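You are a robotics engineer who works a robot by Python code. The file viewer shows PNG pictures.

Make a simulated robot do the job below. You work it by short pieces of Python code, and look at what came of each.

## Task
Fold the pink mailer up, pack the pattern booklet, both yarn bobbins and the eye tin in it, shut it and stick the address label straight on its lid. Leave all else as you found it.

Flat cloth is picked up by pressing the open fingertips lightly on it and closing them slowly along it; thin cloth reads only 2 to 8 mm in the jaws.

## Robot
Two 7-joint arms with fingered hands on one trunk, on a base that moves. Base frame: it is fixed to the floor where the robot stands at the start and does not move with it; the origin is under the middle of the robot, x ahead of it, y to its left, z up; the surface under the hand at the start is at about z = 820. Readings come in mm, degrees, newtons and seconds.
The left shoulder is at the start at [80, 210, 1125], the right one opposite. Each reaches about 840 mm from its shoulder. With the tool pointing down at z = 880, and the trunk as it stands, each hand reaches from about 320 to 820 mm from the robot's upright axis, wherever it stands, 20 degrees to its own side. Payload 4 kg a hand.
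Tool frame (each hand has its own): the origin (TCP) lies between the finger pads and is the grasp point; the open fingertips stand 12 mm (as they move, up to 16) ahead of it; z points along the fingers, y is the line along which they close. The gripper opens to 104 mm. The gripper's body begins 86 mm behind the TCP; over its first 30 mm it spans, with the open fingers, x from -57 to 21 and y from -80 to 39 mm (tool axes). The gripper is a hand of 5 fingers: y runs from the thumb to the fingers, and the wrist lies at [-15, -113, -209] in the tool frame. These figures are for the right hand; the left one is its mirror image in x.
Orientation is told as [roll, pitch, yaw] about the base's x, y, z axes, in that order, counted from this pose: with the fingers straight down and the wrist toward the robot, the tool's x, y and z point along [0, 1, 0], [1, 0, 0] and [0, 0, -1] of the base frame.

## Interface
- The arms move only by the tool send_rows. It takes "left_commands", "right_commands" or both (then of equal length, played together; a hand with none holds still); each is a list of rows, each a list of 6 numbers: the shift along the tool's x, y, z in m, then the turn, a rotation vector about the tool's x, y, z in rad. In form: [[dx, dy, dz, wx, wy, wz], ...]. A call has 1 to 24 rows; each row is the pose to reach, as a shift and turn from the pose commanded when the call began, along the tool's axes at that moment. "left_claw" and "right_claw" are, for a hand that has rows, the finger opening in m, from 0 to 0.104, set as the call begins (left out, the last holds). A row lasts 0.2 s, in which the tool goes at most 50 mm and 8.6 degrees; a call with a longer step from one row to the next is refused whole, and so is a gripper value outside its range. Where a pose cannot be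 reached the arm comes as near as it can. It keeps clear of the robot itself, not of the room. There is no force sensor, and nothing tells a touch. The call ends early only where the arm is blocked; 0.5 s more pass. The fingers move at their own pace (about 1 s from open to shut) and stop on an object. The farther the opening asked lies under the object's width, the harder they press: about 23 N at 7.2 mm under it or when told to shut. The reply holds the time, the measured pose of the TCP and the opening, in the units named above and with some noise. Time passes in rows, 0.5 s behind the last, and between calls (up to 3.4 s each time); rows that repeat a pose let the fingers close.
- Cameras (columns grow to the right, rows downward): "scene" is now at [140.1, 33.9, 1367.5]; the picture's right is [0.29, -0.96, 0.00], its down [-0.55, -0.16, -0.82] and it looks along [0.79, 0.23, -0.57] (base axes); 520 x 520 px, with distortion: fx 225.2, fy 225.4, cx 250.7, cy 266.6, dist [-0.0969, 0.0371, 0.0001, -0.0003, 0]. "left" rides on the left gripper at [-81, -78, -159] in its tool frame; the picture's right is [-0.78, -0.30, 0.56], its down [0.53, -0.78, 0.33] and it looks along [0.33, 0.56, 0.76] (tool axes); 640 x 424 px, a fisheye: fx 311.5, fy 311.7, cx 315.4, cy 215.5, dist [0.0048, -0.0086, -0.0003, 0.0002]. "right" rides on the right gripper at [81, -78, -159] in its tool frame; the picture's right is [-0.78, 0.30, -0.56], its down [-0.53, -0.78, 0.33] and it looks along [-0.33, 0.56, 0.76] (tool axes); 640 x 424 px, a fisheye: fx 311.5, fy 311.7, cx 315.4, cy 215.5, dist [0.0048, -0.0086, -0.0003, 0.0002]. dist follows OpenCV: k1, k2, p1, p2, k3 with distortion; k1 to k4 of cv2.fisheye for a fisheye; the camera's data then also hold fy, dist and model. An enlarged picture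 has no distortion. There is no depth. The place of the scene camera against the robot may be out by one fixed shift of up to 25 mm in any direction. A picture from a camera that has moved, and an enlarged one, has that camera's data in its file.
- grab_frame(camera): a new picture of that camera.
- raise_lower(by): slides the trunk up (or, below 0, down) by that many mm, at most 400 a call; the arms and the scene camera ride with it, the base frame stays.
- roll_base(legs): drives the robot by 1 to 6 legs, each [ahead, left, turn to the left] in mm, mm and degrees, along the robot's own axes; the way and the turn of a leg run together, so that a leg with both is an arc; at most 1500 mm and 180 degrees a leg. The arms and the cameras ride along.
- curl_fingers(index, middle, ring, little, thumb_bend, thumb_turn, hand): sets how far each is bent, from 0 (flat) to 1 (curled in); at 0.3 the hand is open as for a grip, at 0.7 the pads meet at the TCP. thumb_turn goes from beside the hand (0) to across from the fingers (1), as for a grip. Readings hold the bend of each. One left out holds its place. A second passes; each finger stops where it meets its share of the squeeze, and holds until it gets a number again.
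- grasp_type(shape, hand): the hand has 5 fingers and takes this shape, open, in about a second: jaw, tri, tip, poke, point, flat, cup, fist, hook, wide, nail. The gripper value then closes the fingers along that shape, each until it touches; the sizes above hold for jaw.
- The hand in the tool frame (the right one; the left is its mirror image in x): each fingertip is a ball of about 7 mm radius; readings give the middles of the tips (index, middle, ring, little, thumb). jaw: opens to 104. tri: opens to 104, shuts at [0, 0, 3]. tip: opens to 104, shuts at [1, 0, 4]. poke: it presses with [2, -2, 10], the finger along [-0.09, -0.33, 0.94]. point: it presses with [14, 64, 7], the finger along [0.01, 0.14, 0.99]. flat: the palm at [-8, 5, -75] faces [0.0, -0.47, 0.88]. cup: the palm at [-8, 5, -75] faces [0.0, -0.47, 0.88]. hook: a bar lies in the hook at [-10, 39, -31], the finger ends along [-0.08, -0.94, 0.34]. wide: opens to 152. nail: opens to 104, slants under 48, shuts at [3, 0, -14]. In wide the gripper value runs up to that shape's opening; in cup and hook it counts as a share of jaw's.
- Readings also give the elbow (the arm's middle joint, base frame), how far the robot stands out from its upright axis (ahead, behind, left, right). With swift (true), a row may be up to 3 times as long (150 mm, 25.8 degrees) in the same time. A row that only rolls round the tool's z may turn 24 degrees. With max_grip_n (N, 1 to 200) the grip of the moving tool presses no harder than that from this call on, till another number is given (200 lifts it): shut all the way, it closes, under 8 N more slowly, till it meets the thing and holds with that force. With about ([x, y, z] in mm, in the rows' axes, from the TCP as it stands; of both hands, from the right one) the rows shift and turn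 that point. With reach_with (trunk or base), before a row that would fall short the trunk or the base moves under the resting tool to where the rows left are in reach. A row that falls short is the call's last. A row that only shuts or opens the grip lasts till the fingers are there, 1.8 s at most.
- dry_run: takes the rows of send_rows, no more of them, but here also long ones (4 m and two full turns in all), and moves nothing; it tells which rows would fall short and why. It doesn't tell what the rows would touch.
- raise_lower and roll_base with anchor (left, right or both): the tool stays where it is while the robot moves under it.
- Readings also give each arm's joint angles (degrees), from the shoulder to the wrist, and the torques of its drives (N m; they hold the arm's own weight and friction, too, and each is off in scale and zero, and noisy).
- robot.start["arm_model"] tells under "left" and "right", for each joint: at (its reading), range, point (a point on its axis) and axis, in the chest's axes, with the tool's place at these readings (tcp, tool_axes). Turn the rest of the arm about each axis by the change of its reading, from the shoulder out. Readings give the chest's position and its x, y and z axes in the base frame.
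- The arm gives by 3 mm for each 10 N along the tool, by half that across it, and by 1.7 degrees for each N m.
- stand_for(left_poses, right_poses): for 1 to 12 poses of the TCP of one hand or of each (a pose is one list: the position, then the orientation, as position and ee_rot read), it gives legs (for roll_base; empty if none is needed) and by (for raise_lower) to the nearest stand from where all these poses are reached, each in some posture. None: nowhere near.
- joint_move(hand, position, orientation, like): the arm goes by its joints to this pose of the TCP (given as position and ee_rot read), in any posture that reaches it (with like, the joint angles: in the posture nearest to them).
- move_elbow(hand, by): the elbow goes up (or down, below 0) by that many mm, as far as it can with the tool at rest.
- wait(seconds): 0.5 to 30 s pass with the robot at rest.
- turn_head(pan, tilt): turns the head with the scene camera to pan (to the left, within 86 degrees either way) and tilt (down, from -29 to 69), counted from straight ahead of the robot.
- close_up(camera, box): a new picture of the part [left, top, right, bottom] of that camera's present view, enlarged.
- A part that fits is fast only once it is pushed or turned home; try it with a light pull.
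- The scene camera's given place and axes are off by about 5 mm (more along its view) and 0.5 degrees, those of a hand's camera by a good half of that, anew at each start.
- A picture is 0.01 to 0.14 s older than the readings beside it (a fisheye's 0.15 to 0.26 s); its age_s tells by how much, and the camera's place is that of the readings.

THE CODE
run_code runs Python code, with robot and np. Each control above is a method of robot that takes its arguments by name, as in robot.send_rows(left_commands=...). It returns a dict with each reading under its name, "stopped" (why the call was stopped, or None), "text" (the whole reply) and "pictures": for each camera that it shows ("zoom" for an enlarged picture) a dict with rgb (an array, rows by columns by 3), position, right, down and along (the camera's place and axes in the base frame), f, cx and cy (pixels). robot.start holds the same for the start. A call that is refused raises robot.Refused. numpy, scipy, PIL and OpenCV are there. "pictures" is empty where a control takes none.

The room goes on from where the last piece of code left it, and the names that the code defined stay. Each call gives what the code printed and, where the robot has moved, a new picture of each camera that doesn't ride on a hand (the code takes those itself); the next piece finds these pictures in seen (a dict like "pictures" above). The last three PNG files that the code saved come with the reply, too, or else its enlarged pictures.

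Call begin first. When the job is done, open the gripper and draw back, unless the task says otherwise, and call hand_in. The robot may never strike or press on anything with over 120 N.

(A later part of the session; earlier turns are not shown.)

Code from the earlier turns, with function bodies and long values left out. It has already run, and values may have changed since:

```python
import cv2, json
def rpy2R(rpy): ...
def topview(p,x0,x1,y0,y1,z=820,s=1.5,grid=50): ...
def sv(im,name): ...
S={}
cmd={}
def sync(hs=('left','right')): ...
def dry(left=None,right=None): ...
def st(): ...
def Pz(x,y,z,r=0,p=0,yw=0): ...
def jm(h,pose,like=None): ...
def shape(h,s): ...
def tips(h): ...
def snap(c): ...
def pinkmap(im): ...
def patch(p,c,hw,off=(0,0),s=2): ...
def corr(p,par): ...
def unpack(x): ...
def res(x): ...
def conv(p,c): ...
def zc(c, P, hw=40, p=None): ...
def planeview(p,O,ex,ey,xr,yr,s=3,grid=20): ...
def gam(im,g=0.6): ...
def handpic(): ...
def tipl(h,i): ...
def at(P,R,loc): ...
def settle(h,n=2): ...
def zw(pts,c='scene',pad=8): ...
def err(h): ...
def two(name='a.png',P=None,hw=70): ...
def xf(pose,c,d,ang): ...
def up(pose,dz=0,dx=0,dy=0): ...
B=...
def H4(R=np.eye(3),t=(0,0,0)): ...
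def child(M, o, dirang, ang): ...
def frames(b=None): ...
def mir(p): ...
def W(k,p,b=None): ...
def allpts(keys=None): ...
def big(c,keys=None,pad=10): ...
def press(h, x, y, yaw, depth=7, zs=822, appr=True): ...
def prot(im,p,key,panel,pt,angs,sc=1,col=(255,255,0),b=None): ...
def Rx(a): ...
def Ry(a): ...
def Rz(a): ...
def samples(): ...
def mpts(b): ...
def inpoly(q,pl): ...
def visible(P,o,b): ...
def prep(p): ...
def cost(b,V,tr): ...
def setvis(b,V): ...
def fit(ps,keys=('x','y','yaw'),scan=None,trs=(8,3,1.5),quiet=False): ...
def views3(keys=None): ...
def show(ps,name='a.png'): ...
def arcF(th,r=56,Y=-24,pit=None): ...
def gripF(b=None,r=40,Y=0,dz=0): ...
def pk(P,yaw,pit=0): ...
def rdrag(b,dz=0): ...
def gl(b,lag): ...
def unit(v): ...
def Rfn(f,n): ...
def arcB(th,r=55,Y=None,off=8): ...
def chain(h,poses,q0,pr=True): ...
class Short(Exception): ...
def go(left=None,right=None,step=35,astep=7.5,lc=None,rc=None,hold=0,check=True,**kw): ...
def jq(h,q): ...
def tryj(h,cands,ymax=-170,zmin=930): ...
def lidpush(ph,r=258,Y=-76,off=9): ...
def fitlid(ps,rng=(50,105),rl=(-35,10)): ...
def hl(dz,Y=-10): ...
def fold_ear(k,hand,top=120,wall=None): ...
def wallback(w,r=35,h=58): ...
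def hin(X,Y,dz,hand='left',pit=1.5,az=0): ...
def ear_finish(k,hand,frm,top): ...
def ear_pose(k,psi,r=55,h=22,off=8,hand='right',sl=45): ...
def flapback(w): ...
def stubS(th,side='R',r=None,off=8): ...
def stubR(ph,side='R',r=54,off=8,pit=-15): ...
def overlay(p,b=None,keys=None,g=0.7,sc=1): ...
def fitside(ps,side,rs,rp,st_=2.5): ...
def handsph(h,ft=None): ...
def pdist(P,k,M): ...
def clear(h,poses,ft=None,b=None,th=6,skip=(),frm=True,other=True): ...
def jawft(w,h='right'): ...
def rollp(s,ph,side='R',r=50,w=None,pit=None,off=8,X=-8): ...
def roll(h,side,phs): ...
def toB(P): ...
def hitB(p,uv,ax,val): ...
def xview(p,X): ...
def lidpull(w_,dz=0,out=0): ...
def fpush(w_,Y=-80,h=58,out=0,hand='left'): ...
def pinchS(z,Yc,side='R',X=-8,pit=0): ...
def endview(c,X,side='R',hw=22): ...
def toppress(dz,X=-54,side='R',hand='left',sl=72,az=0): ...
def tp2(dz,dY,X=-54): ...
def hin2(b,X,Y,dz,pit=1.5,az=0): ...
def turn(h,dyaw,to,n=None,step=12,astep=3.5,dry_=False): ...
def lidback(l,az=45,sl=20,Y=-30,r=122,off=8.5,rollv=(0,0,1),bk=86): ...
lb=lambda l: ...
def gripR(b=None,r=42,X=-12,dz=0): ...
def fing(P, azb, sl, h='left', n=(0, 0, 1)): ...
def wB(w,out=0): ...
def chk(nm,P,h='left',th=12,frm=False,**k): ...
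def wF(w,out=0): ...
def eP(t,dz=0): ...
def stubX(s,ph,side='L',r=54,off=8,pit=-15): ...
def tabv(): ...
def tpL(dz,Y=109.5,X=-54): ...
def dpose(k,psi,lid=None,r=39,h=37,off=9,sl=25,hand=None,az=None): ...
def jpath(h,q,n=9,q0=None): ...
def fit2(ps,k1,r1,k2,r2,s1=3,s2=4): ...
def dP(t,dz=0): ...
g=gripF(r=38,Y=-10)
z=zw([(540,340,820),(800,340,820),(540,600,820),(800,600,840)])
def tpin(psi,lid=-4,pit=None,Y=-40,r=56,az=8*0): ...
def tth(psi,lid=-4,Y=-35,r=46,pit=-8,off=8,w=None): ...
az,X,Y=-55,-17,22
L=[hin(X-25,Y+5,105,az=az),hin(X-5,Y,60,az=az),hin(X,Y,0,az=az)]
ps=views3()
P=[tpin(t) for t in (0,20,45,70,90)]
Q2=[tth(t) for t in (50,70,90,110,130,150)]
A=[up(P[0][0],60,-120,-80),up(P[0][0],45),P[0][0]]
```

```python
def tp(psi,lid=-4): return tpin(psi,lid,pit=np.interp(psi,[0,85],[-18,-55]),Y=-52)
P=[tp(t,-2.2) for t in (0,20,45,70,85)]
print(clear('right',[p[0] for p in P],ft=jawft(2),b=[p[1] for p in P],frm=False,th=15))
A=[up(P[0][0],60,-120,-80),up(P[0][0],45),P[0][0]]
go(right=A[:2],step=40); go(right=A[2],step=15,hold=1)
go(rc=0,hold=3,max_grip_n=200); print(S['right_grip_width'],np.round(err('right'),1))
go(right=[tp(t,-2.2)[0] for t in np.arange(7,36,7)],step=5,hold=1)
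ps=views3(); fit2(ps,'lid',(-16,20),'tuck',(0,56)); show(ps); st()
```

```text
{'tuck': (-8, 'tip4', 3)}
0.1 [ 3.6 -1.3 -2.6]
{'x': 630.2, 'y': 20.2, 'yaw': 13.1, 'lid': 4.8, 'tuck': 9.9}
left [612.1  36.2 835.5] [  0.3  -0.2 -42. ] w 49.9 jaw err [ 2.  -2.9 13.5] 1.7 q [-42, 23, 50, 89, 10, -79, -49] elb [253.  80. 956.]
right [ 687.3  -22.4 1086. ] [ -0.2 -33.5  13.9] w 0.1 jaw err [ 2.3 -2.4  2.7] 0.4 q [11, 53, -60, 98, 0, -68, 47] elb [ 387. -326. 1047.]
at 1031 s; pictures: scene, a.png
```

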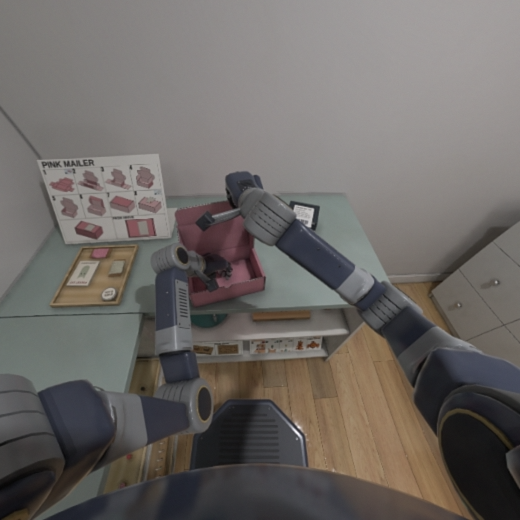

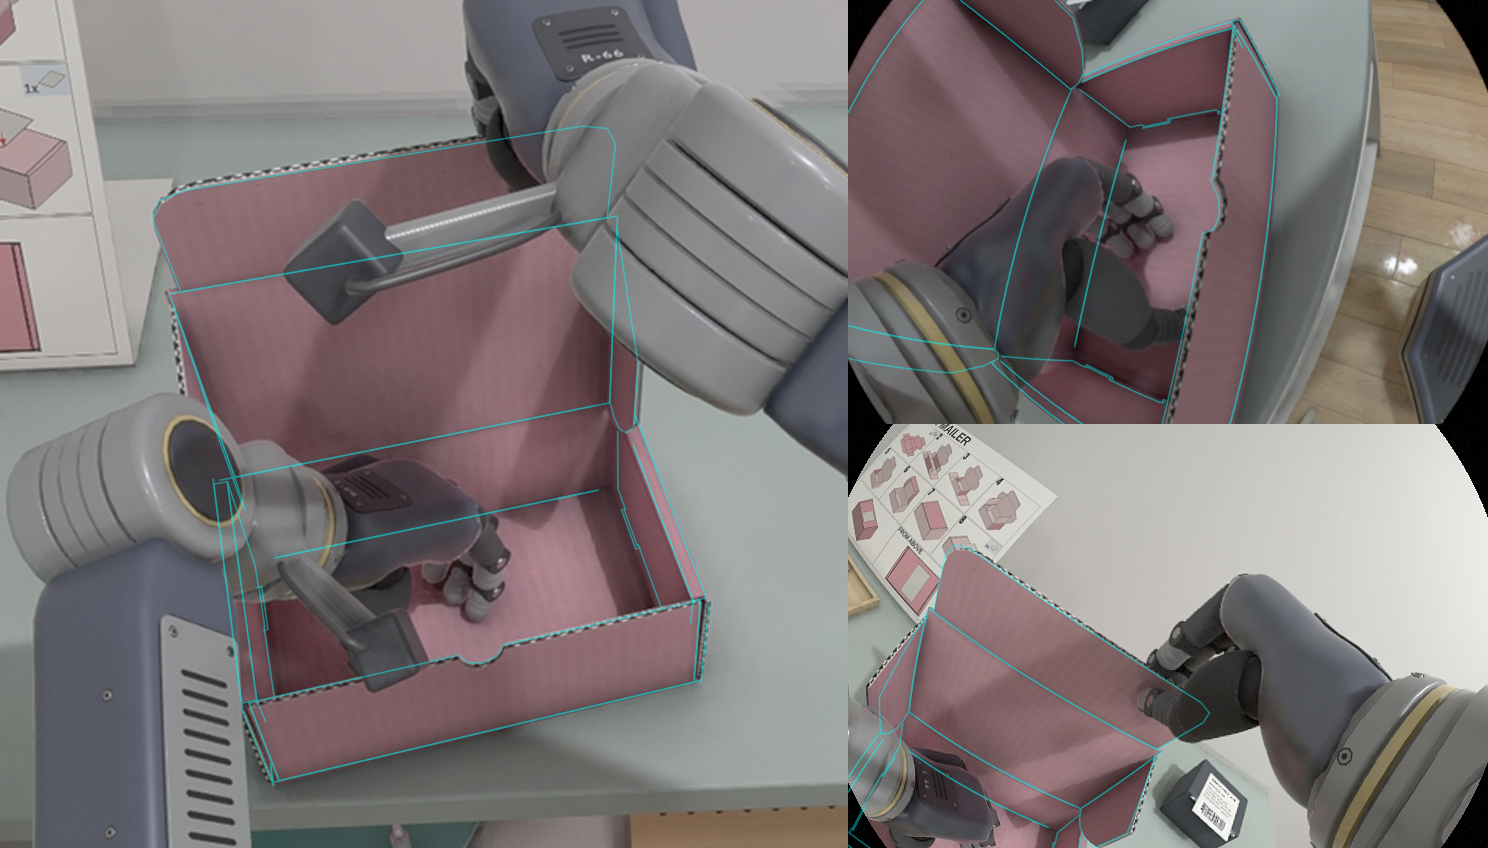

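```python
B.update(dL=89.5,dR=93.7)
go(right=[tp(t,-2.2)[0] for t in np.arange(41,60,6)],step=5,hold=1)
ps=views3(); fit2(ps,'lid',(-16,20),'tuck',(0,72)); show(ps); st(); print(np.round(S['right_fingertips']).tolist())
```

```text
{'x': 630.9, 'y': 20.4, 'yaw': 13.5, 'lid': 3.6, 'tuck': 38.8}
left [611.5  36.1 835. ] [  0.3   0.2 -41.8] w 50.4 jaw err [ 1.4 -2.9 13. ] 1.3 q [-42, 24, 50, 89, 9, -79, -49] elb [253.  80. 956.]
right [ 667.5  -26.8 1073.4] [ -0.1 -44.3  13.5] w 0.1 jaw err [ 0.1 -2.2  7. ] 0.7 q [16, 41, -67, 104, -19, -59, 53] elb [ 341. -331. 1002.]
[[5.0, 5.0, 5.0], [-11.0, 6.0, 4.0], [-27.0, 6.0, 0.0], [-43.0, 2.0, -12.0], [0.0, -6.0, 2.0]]
at 1033 s; pictures: scene, a.png
```

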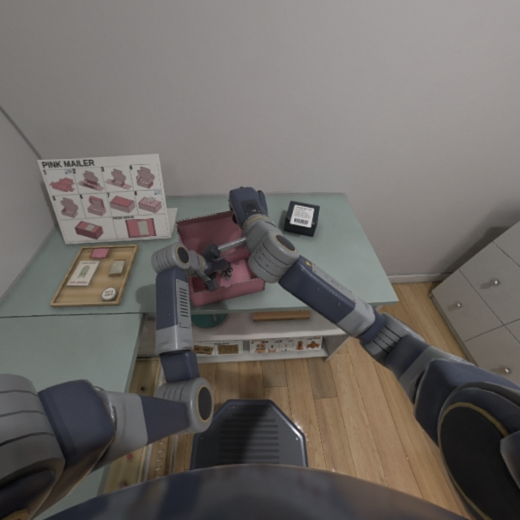

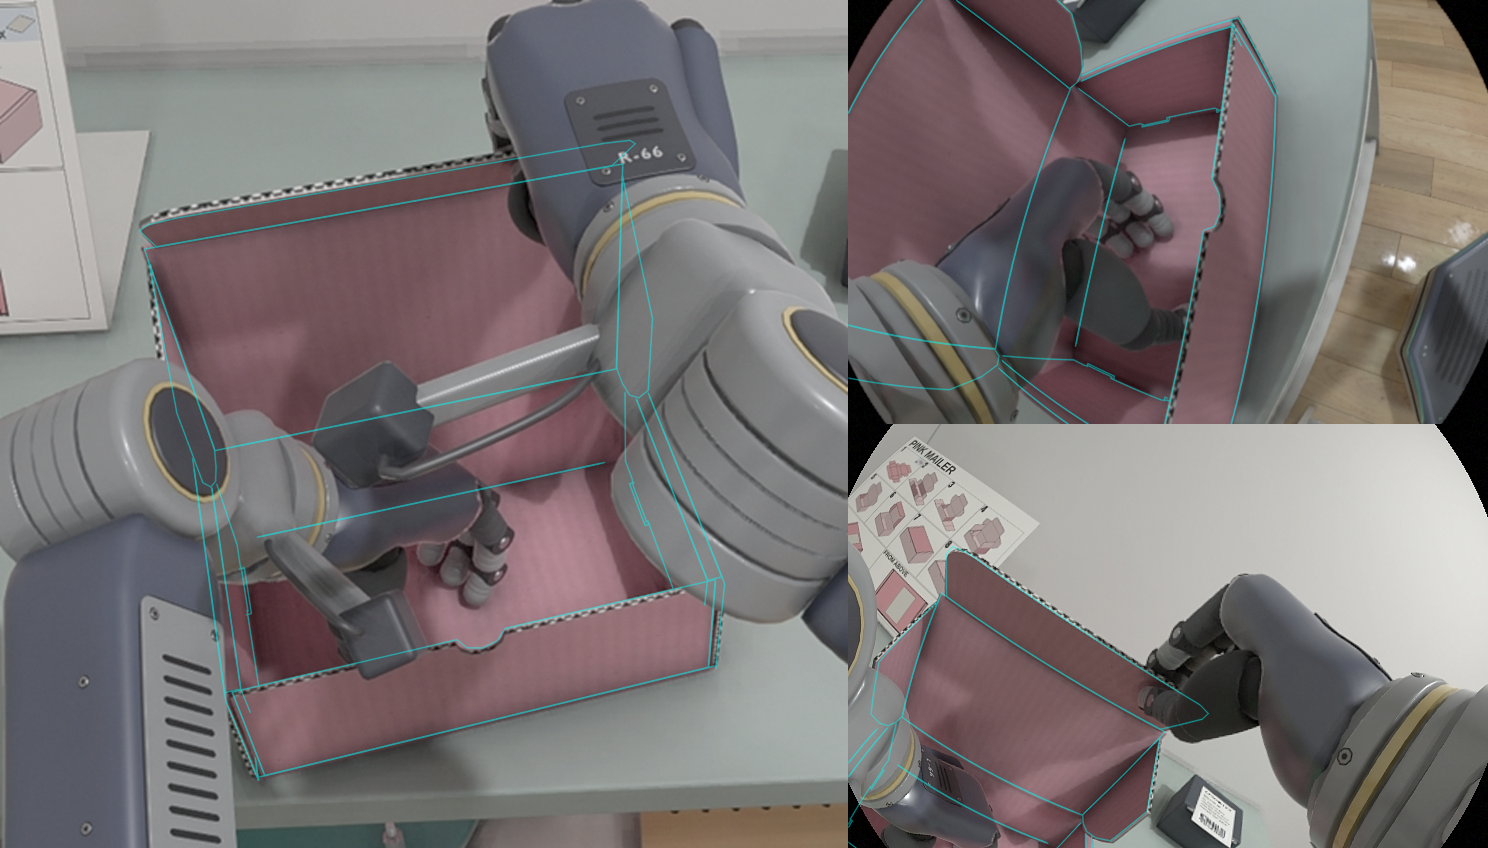

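```python
ts=list(np.arange(65,99,6.5))
P=[tp(t,-5) for t in ts]
c_=clear('right',[p[0] for p in P],b=[p[1] for p in P],th=15); print(c_)
if c_.get('otherhand',(99,))[0]>4:
    go(right=[p[0] for p in P],step=6,hold=1)
    ps=views3(); fit2(ps,'lid',(-22,14),'tuck',(60,112)); show(ps); st(); print(np.round(S['right_fingertips']).tolist())
```

```text
{'tuck': (-5, 'tip0', 5), 'otherhand': (11, 'cam', 5)}
{'x': 630.2, 'y': 20.2, 'yaw': 13.3, 'lid': -4.4, 'tuck': 89.6}
left [611.6  36.2 835.4] [  0.2  -0.2 -41.8] w 51.2 jaw err [ 1.5 -2.8 13.4] 1.7 q [-42, 23, 50, 89, 9, -79, -49] elb [253.  80. 956.]
right [ 666.8  -27.  1042.9] [ -0.7 -56.6  14.2] w 0.1 jaw err [ 1.  -2.3 10.6] 1.7 q [22, 26, -72, 99, -50, -40, 69] elb [ 277. -326.  958.]
[[5.0, 6.0, 5.0], [-11.0, 7.0, 4.0], [-27.0, 4.0, -2.0], [-43.0, 2.0, -12.0], [1.0, -8.0, 3.0]]
at 1036 s; pictures: scene, a.png
```

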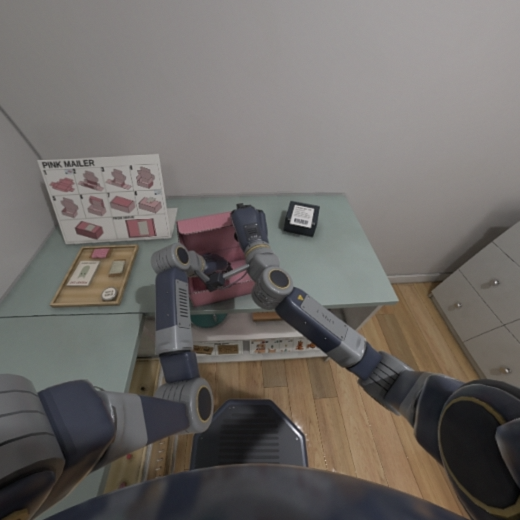

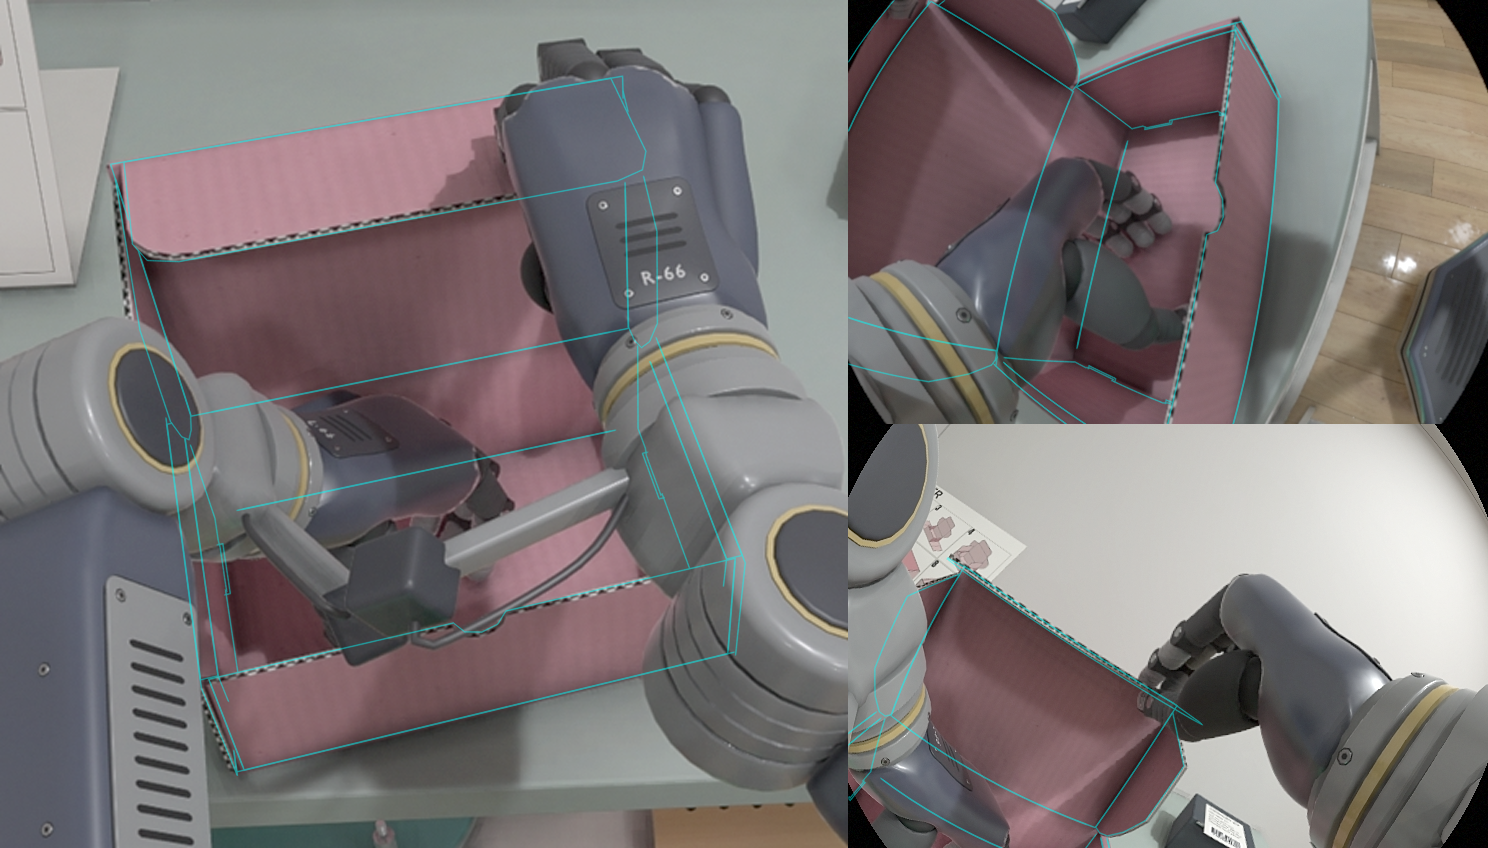

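```python
go(right=[tp(t,-4)[0] for t in (88,78,68,62)],step=8,hold=1); print(np.round(err('right'),1))
go(rc=40,hold=2)
m=cmd['right']; v=-m[1][:,2]*45
go(right=[(m[0]+v,m[1])],step=20,hold=1)
ps=views3(); fit2(ps,'lid',(-16,14),'tuck',(30,78)); fit(ps,scan={'dL':(80,104),'dR':(80,104)}); show(ps); st()
sv(np.hstack([gam(zc('scene',W('dL',(40,-110)),16)['rgb'],.7),gam(zc('scene',W('dR',(40,110)),16)['rgb'],.7)]),'b.png')
```

```text
[ 3.4 -2.4 -2.1]
{'x': 629.5, 'y': 19.6, 'yaw': 13.6, 'lid': -2.8, 'tuck': 58.4}
{'x': 629.5, 'y': 19.4, 'yaw': 13.6, 'dL': 88.5, 'dR': 94.1}
left [611.6  36.  833.8] [  0.3   0.1 -41.9] w 48.1 jaw err [ 1.5 -3.  11.8] 1.4 q [-42, 23, 50, 89, 9, -79, -49] elb [253.  80. 956.]
right [ 641.9  -32.5 1092.7] [ -0.3 -45.1  13.4] w 38.6 jaw err [ 1.9 -1.5 -4.2] 0.3 q [17, 40, -68, 110, -20, -63, 51] elb [ 335. -334. 1000.]
at 1042 s; pictures: scene, a.png, b.png
```

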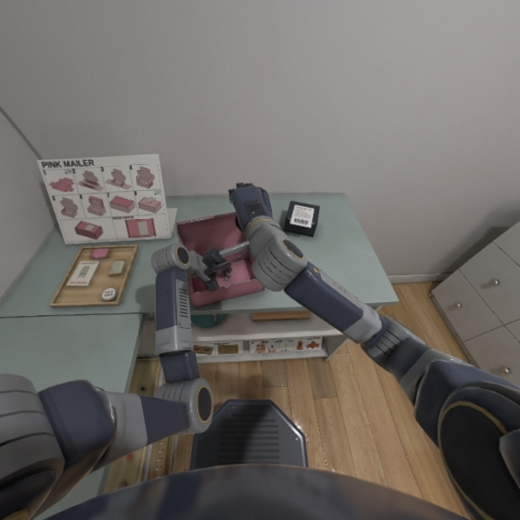

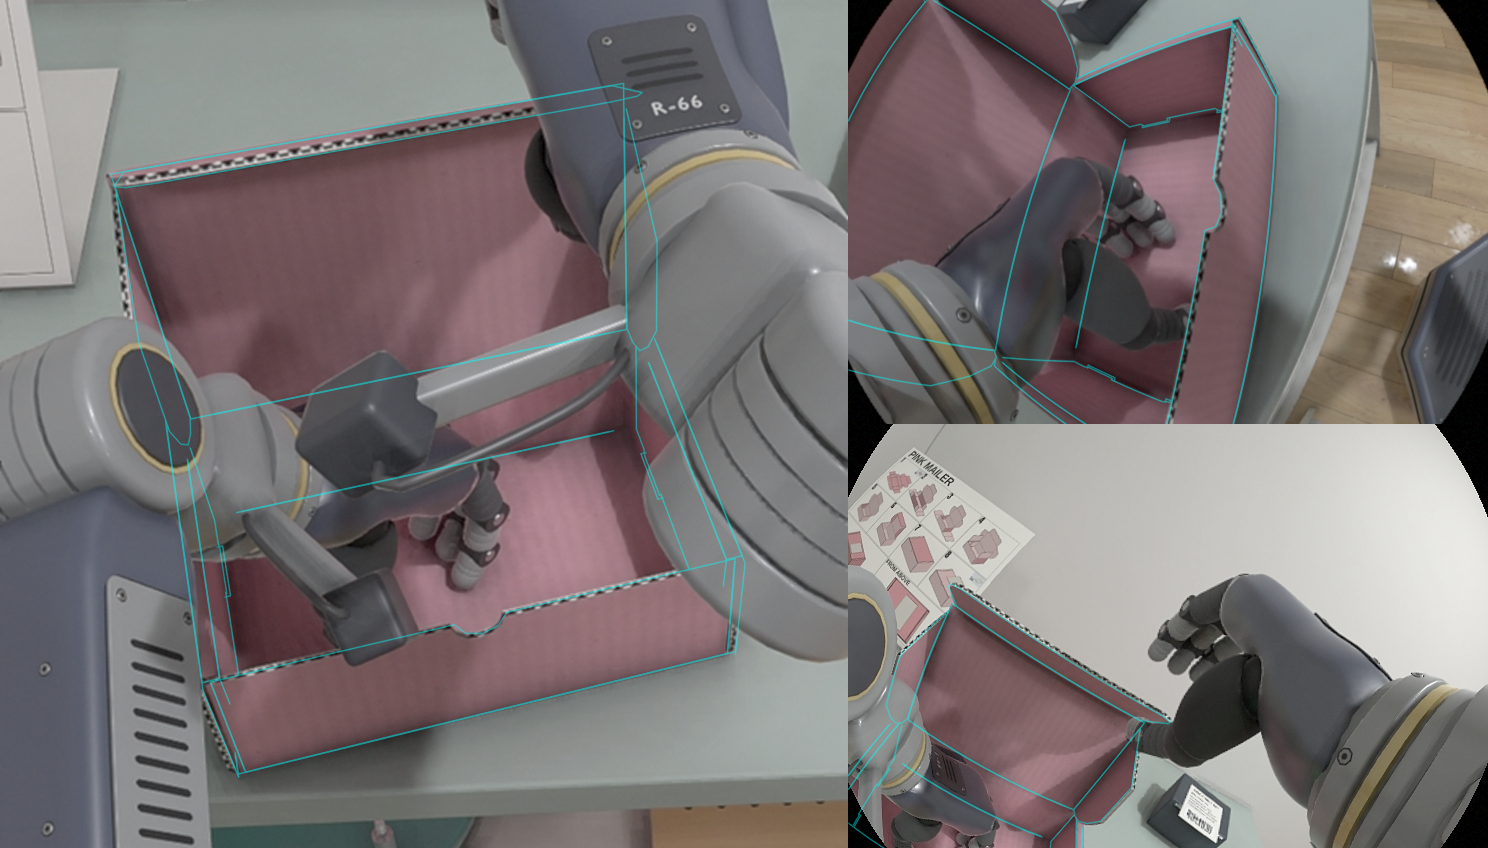

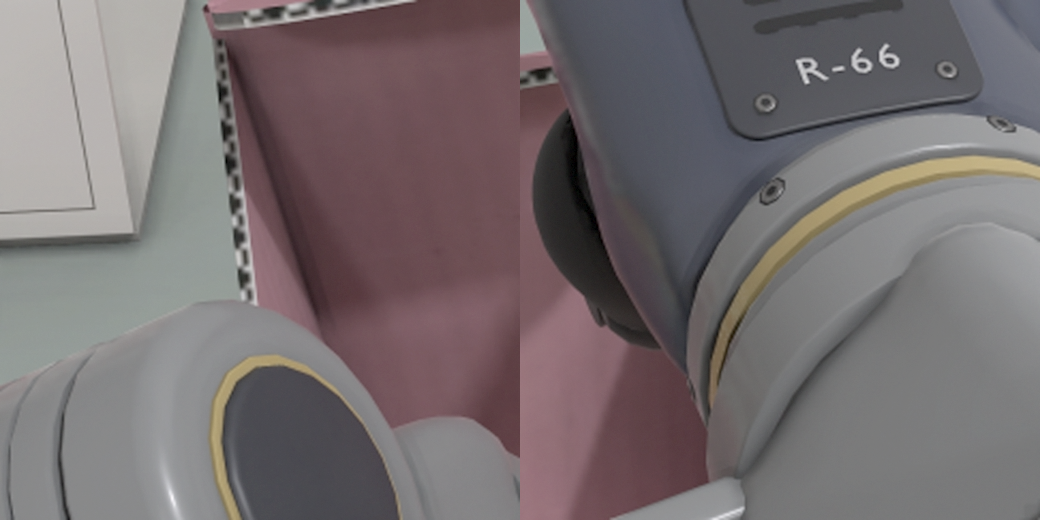

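```python
sync(['right'])
def t2(psi,lid=-3,**k): return tth(psi,lid,Y=-38,r=48,pit=-6,**k)
p0=t2(58,off=22)[0]
A=[up(cmd['right'],35,-10,0),up(p0,25),p0]
print(clear('right',A,ft=jawft(56),th=8)); print(dry(right=A+[t2(t)[0] for t in (70,90,110,130,155)])[:120])
go(right=A,rc=56,step=25,hold=1)
go(right=[t2(t,w=56)[0] for t in (58,66,74,82,90)],step=5,hold=1); print(np.round(err('right'),1))
ps=views3(); fit2(ps,'lid',(-12,24),'tuck',(60,104)); show(ps,'b.png')
for t in (98,106,114):
    p,b,w=t2(t); go(right=p,rc=w,step=4,check=False); print(t,round(w,1),S['right_grip_width'],np.round(err('right'),1))
ps=views3(); fit2(ps,'lid',(-12,18),'tuck',(84,128)); show(ps)
```

```text
{}
every row is in reach
right fingertips at the last pose, as now bent (base frame): [[720.0, 112.0, 1000.0], [726.0, 96.0
[0.1 1.6 2.3]
{'x': 630.4, 'y': 20.9, 'yaw': 12.9, 'lid': 8.4, 'tuck': 70.4}
98 42.4 41.0 [0.8 1.1 4.9]
106 42.1 42.8 [-0.7 -0.1  4.5]
114 40.9 40.5 [-1.   1.8  6.8]
{'x': 630.9, 'y': 20.3, 'yaw': 13.4, 'lid': 9.0, 'tuck': 110.1}
at 1051 s; pictures: scene, b.png, a.png
```

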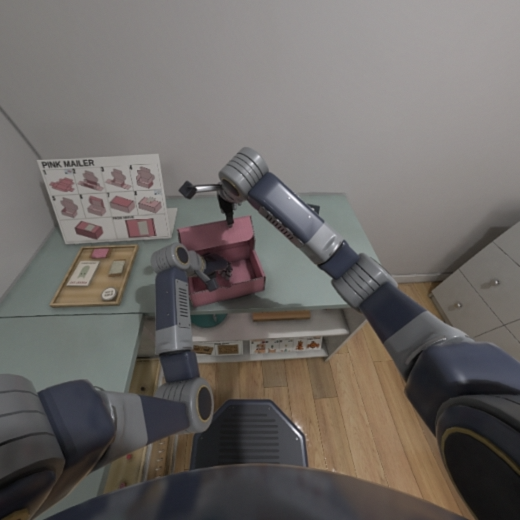

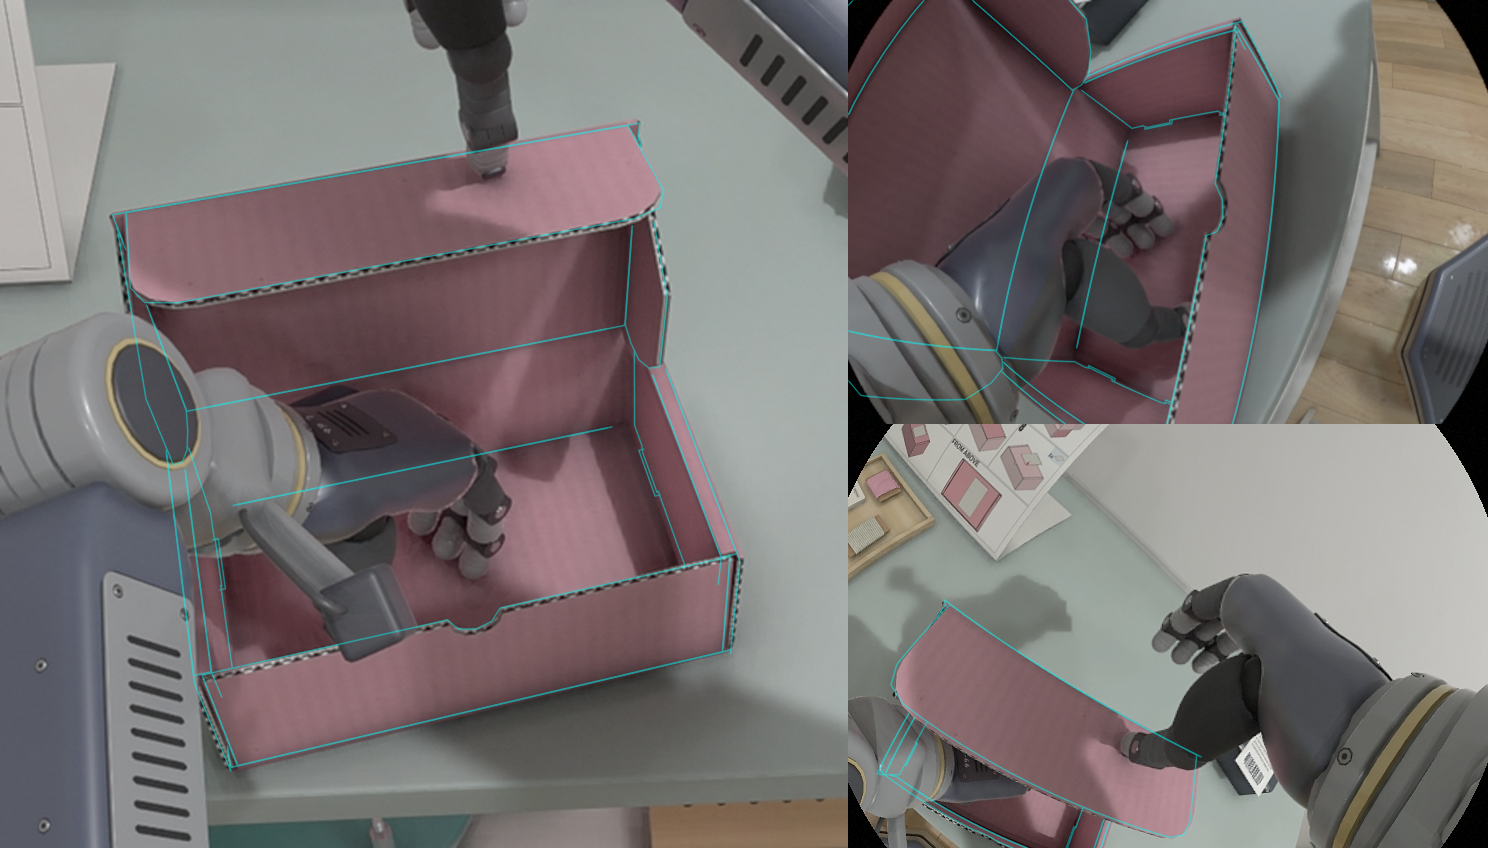

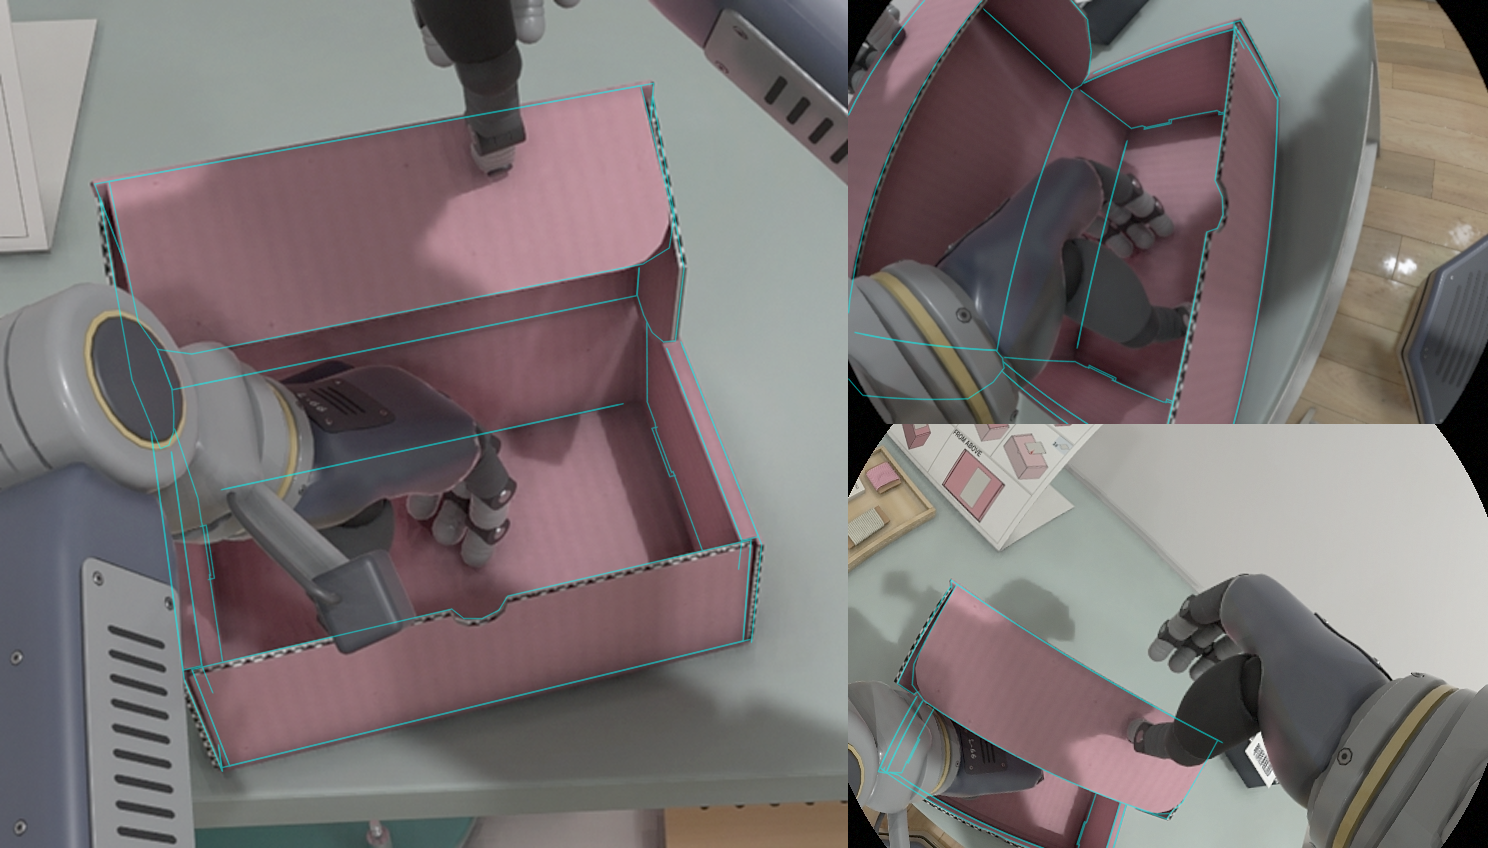

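```python
def inF(k,P): M=frames()[k]; return (np.array(P)-M[:3,3])@M[:3,:3]
print(np.round(inF('tuck',tips('right')[4]),1),np.round(inF('lid',tips('right')),1).tolist())
rc_=inF('tuck',tips('right')[4])[0]
def t3(psi,lid,r,dz=-5): 
    p,b,w=tth(psi,lid,Y=-38,r=r,pit=-3,off=6); return up(p,dz),b,w
for t,l in ((118,8),(126,7),(134,6)):
    p,b,w=t3(t,l,rc_+ (t-110)*0.15); go(right=p,rc=w,step=3,check=False,hold=1); print(t,round(w,1),S['right_grip_width'],np.round(err('right'),1))
ps=views3(); fit2(ps,'lid',(-12,18),'tuck',(104,152)); show(ps)
print(np.round(inF('tuck',tips('right')[4]),1),np.round(inF('lid',tips('right')),1).tolist())
```

```text
[ 18.1 -36.3  -9.1] [[135.9, -30.5, -35.8], [137.0, -46.9, -37.0], [139.1, -64.0, -37.0], [151.5, -78.6, -39.2], [141.3, -36.3, 20.2]]
118 13.1 17.0 [ 0.2 -0.1  6.7]
126 13.3 17.2 [0.1 0.7 7.6]
134 13.0 17.7 [0.5 0.1 9.9]
{'x': 630.9, 'y': 20.0, 'yaw': 13.3, 'lid': 4.8, 'tuck': 130.0}
[ 17.2 -37.2  -8.1] [[131.2, -32.1, -5.4], [131.9, -49.2, -7.5], [135.2, -64.4, -5.6], [146.3, -80.9, -6.1], [134.2, -37.2, 18.4]]
at 1055 s; pictures: scene, a.png
```

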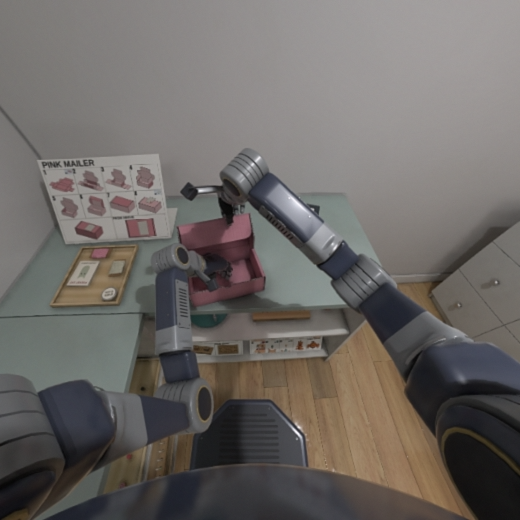

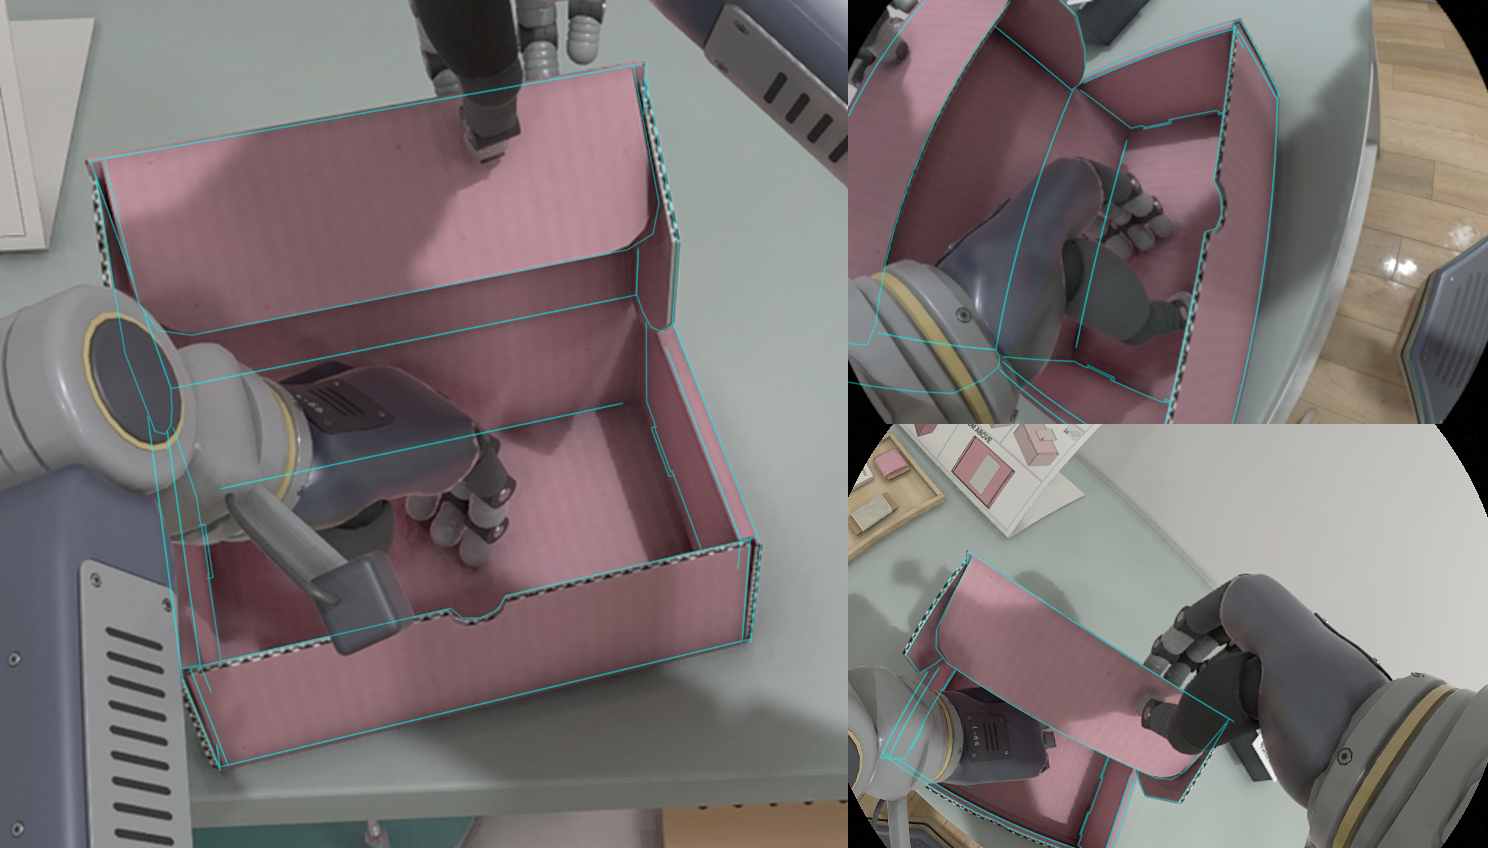

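```python
go(right=up(cmd['right'],14),step=5)
go(right=up(cmd['right'],22),rc=50,step=8,hold=2)
ps=views3(); fit2(ps,'lid',(-12,14),'tuck',(68,108))
l0=B['lid']; t0=B['tuck']
def t4(psi,lid,r=52,off=7,w=None): return tth(psi,lid,Y=-38,r=r,pit=-3,off=off,w=w)
p,b,w=t4(t0,l0,off=18,w=50)
go(right=[up(p,10),p],step=15,hold=1)
for t in np.arange(t0,131,8):
    l=l0+np.interp(t,[t0,110,150],[0,3,0]); p,b,w=t4(t,l); w=max(w,8) if t>100 else 50; p=t4(t,l,w=w)[0]
    go(right=up(p,-2),rc=w,step=4,check=False); print(round(t),round(w,1),S['right_grip_width'],np.round(err('right'),1))
ps=views3(); fit2(ps,'lid',(-12,18),'tuck',(104,152)); show(ps)
print(np.round(inF('tuck',tips('right')[4]),1),np.round(inF('lid',tips('right')),1).tolist())
```

```text
{'x': 630.3, 'y': 20.1, 'yaw': 13.7, 'lid': 3.5, 'tuck': 97.5}
98 50 49.7 [-0.1 -1.6  1.7]
106 45.1 46.3 [0.7 2.  0.2]
114 43.7 39.2 [1.2 0.5 1.9]
122 41.2 42.4 [-0.3  0.3  3.5]
130 37.7 38.0 [ 0.8 -0.8  3.8]
{'x': 631.0, 'y': 20.0, 'yaw': 13.6, 'lid': 5.1, 'tuck': 132.3}
[ 51.3 -39.3 -11.6] [[109.3, -32.0, -6.8], [109.9, -48.7, -8.5], [112.6, -66.3, -8.8], [125.3, -82.1, -10.4], [113.1, -39.3, 45.7]]
at 1063 s; pictures: scene, a.png
```

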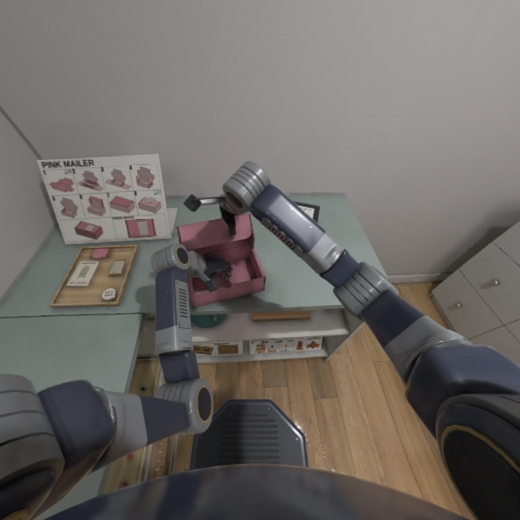

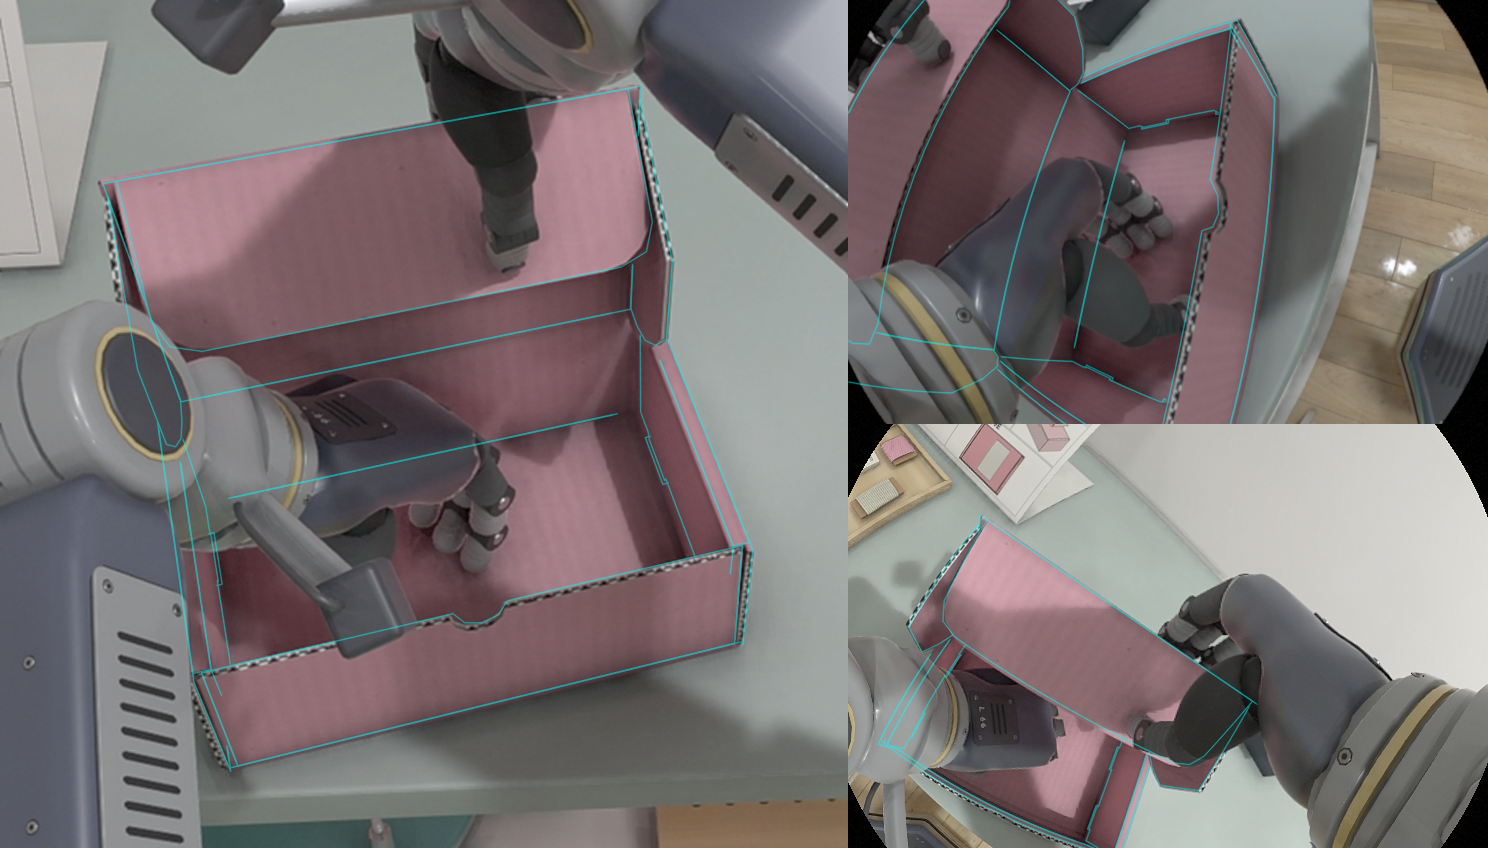

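```python
for t in (120,108,98):
    p,b,w=t4(t,4); go(right=t4(t,4,w=46)[0],rc=46,step=8,check=False)
go(right=up(cmd['right'],25),step=10,hold=1)
ps=views3(); fit2(ps,'lid',(-12,14),'tuck',(76,116)); show(ps)
l0,t0=B['lid'],B['tuck']
def tq(psi,lid,pit,Y=-56,r=55): return tpin(psi,lid,pit=pit,Y=Y,r=r)
for pit in (-50,-58,-66):
    p,b=tq(t0,l0,pit); pre=tq(t0,l0,pit,r=90)[0]
    print(pit,clear('right',[pre,p],ft=jawft(30),b=b,frm=False,th=15),dry(right=[pre,p])[:60].split('\n')[0])
```

```text
{'x': 629.7, 'y': 19.6, 'yaw': 13.5, 'lid': 2.9, 'tuck': 99.2}
-50 {'tuck': (5, 'tip1', 1)} every row is in reach
-58 {'tuck': (8, 'tip1', 1), 'otherhand': (7, 'cam', 1)} every row is in reach
-66 {'tuck': (10, 'tip1', 1), 'otherhand': (-7, 'cam', 1)} every row is in reach
at 1067 s; pictures: scene, a.png
```

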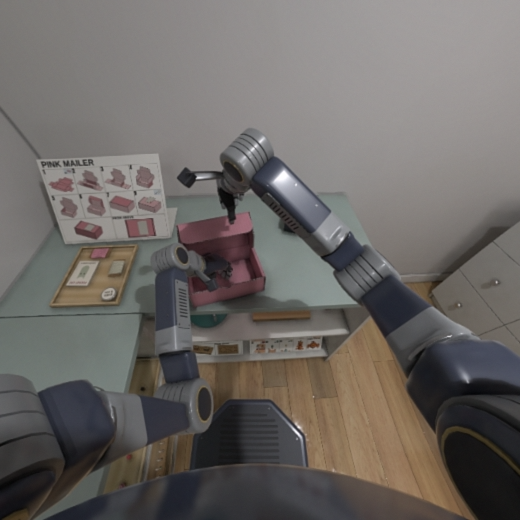

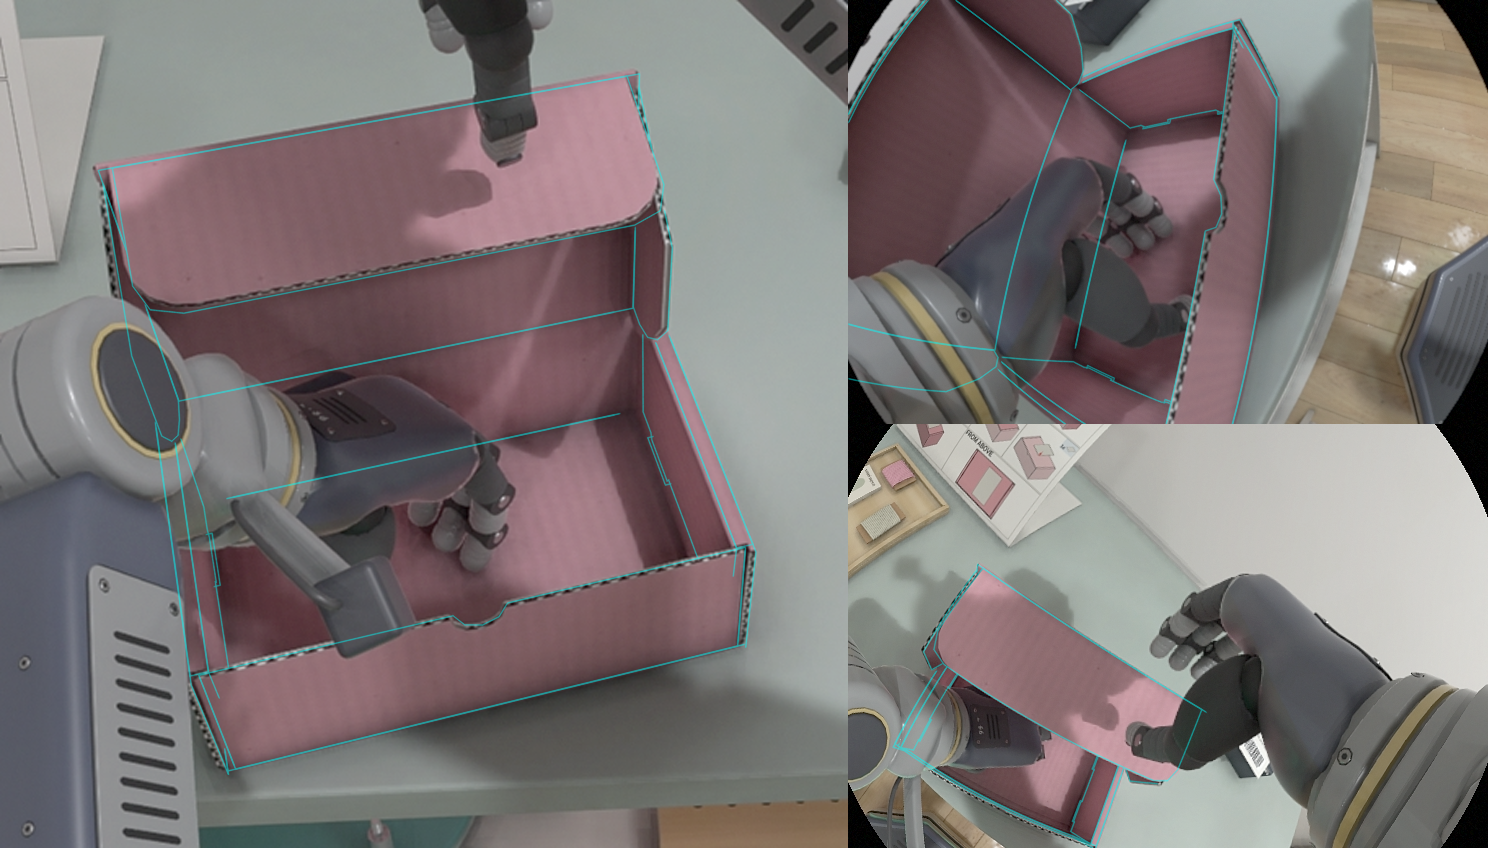

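```python
for pit in (-52,-57):
  for r_ in (50,55):
    p,b=tq(t0-1,l0,pit,r=r_); pre=up(tq(t0-1,l0,pit,r=88)[0],2)
    print(pit,r_,clear('right',[pre,p],ft=jawft(26),b=b,frm=False,th=12),np.round(inF('tuck',jawft(26)@p[1].T+p[0]))[[0,4]].tolist())
P=[tq(t,l,pt,r=52) for t,l,pt in ((85,2,-48),(70,0,-36),(55,-2,-24),(42,-3,-12))]
print(dry(right=[p[0] for p in P])[:100])
```

```text
-52 50 {'tuck': (3, 'tip4', 1)} [[34.0, -50.0, -14.0], [66.0, -56.0, 12.0]]
-52 55 {'tuck': (5, 'tip1', 1)} [[39.0, -50.0, -14.0], [71.0, -56.0, 12.0]]
-57 50 {'tuck': (4, 'tip4', 1), 'otherhand': (8, 'cam', 1)} [[35.0, -50.0, -15.0], [65.0, -56.0, 13.0]]
-57 55 {'tuck': (6, 'tip1', 1), 'otherhand': (10, 'cam', 1)} [[40.0, -50.0, -15.0], [70.0, -56.0, 13.0]]
every row is in reach
right fingertips at the last pose, as now bent (base frame): [[709.0, 88.0, 10
at 1067 s; pictures: scene
```

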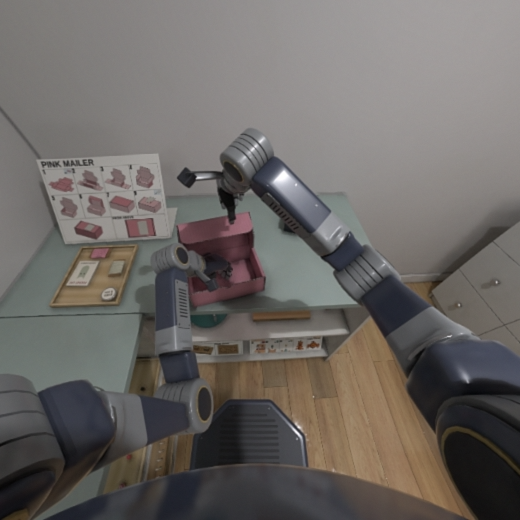

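```python
p=tq(t0-1,l0,-56,r=47)[0]; pre=up(tq(t0-1,l0,-56,r=86)[0],3)
A=[up(tq(t0,l0,-30,r=70)[0],55),up(pre,25),pre]
print(clear('right',A+[p],ft=jawft(26),th=6))
go(right=A,rc=26,step=25,hold=1); go(right=p,step=10,hold=1)
go(right=tq(90,l0,-54,r=47)[0],step=4)
go(rc=0,hold=3,max_grip_n=200); print(S['right_grip_width'],np.round(err('right'),1))
ps=views3(); fit2(ps,'lid',(-12,14),'tuck',(68,108))
go(right=[tq(t,l,pt,r=48)[0] for t,l,pt in ((80,2,-48),(70,1,-40),(60,0,-32))],step=5,hold=1); print(np.round(err('right'),1),np.round(err('left'),1))
ps=views3(); fit2(ps,'lid',(-18,14),'tuck',(44,92)); show(ps)
```

```text
{'tuck': (1, 'tip4', 3)}
3.9 [ 0.7 -3.3  8.8]
{'x': 630.6, 'y': 20.2, 'yaw': 13.4, 'lid': -0.8, 'tuck': 86.1}
[ 0.9 -0.7  4.6] [ 2.2 -3.9 12.2]
{'x': 629.8, 'y': 20.0, 'yaw': 13.9, 'lid': -2.5, 'tuck': 62.3}
at 1075 s; pictures: scene, a.png
```

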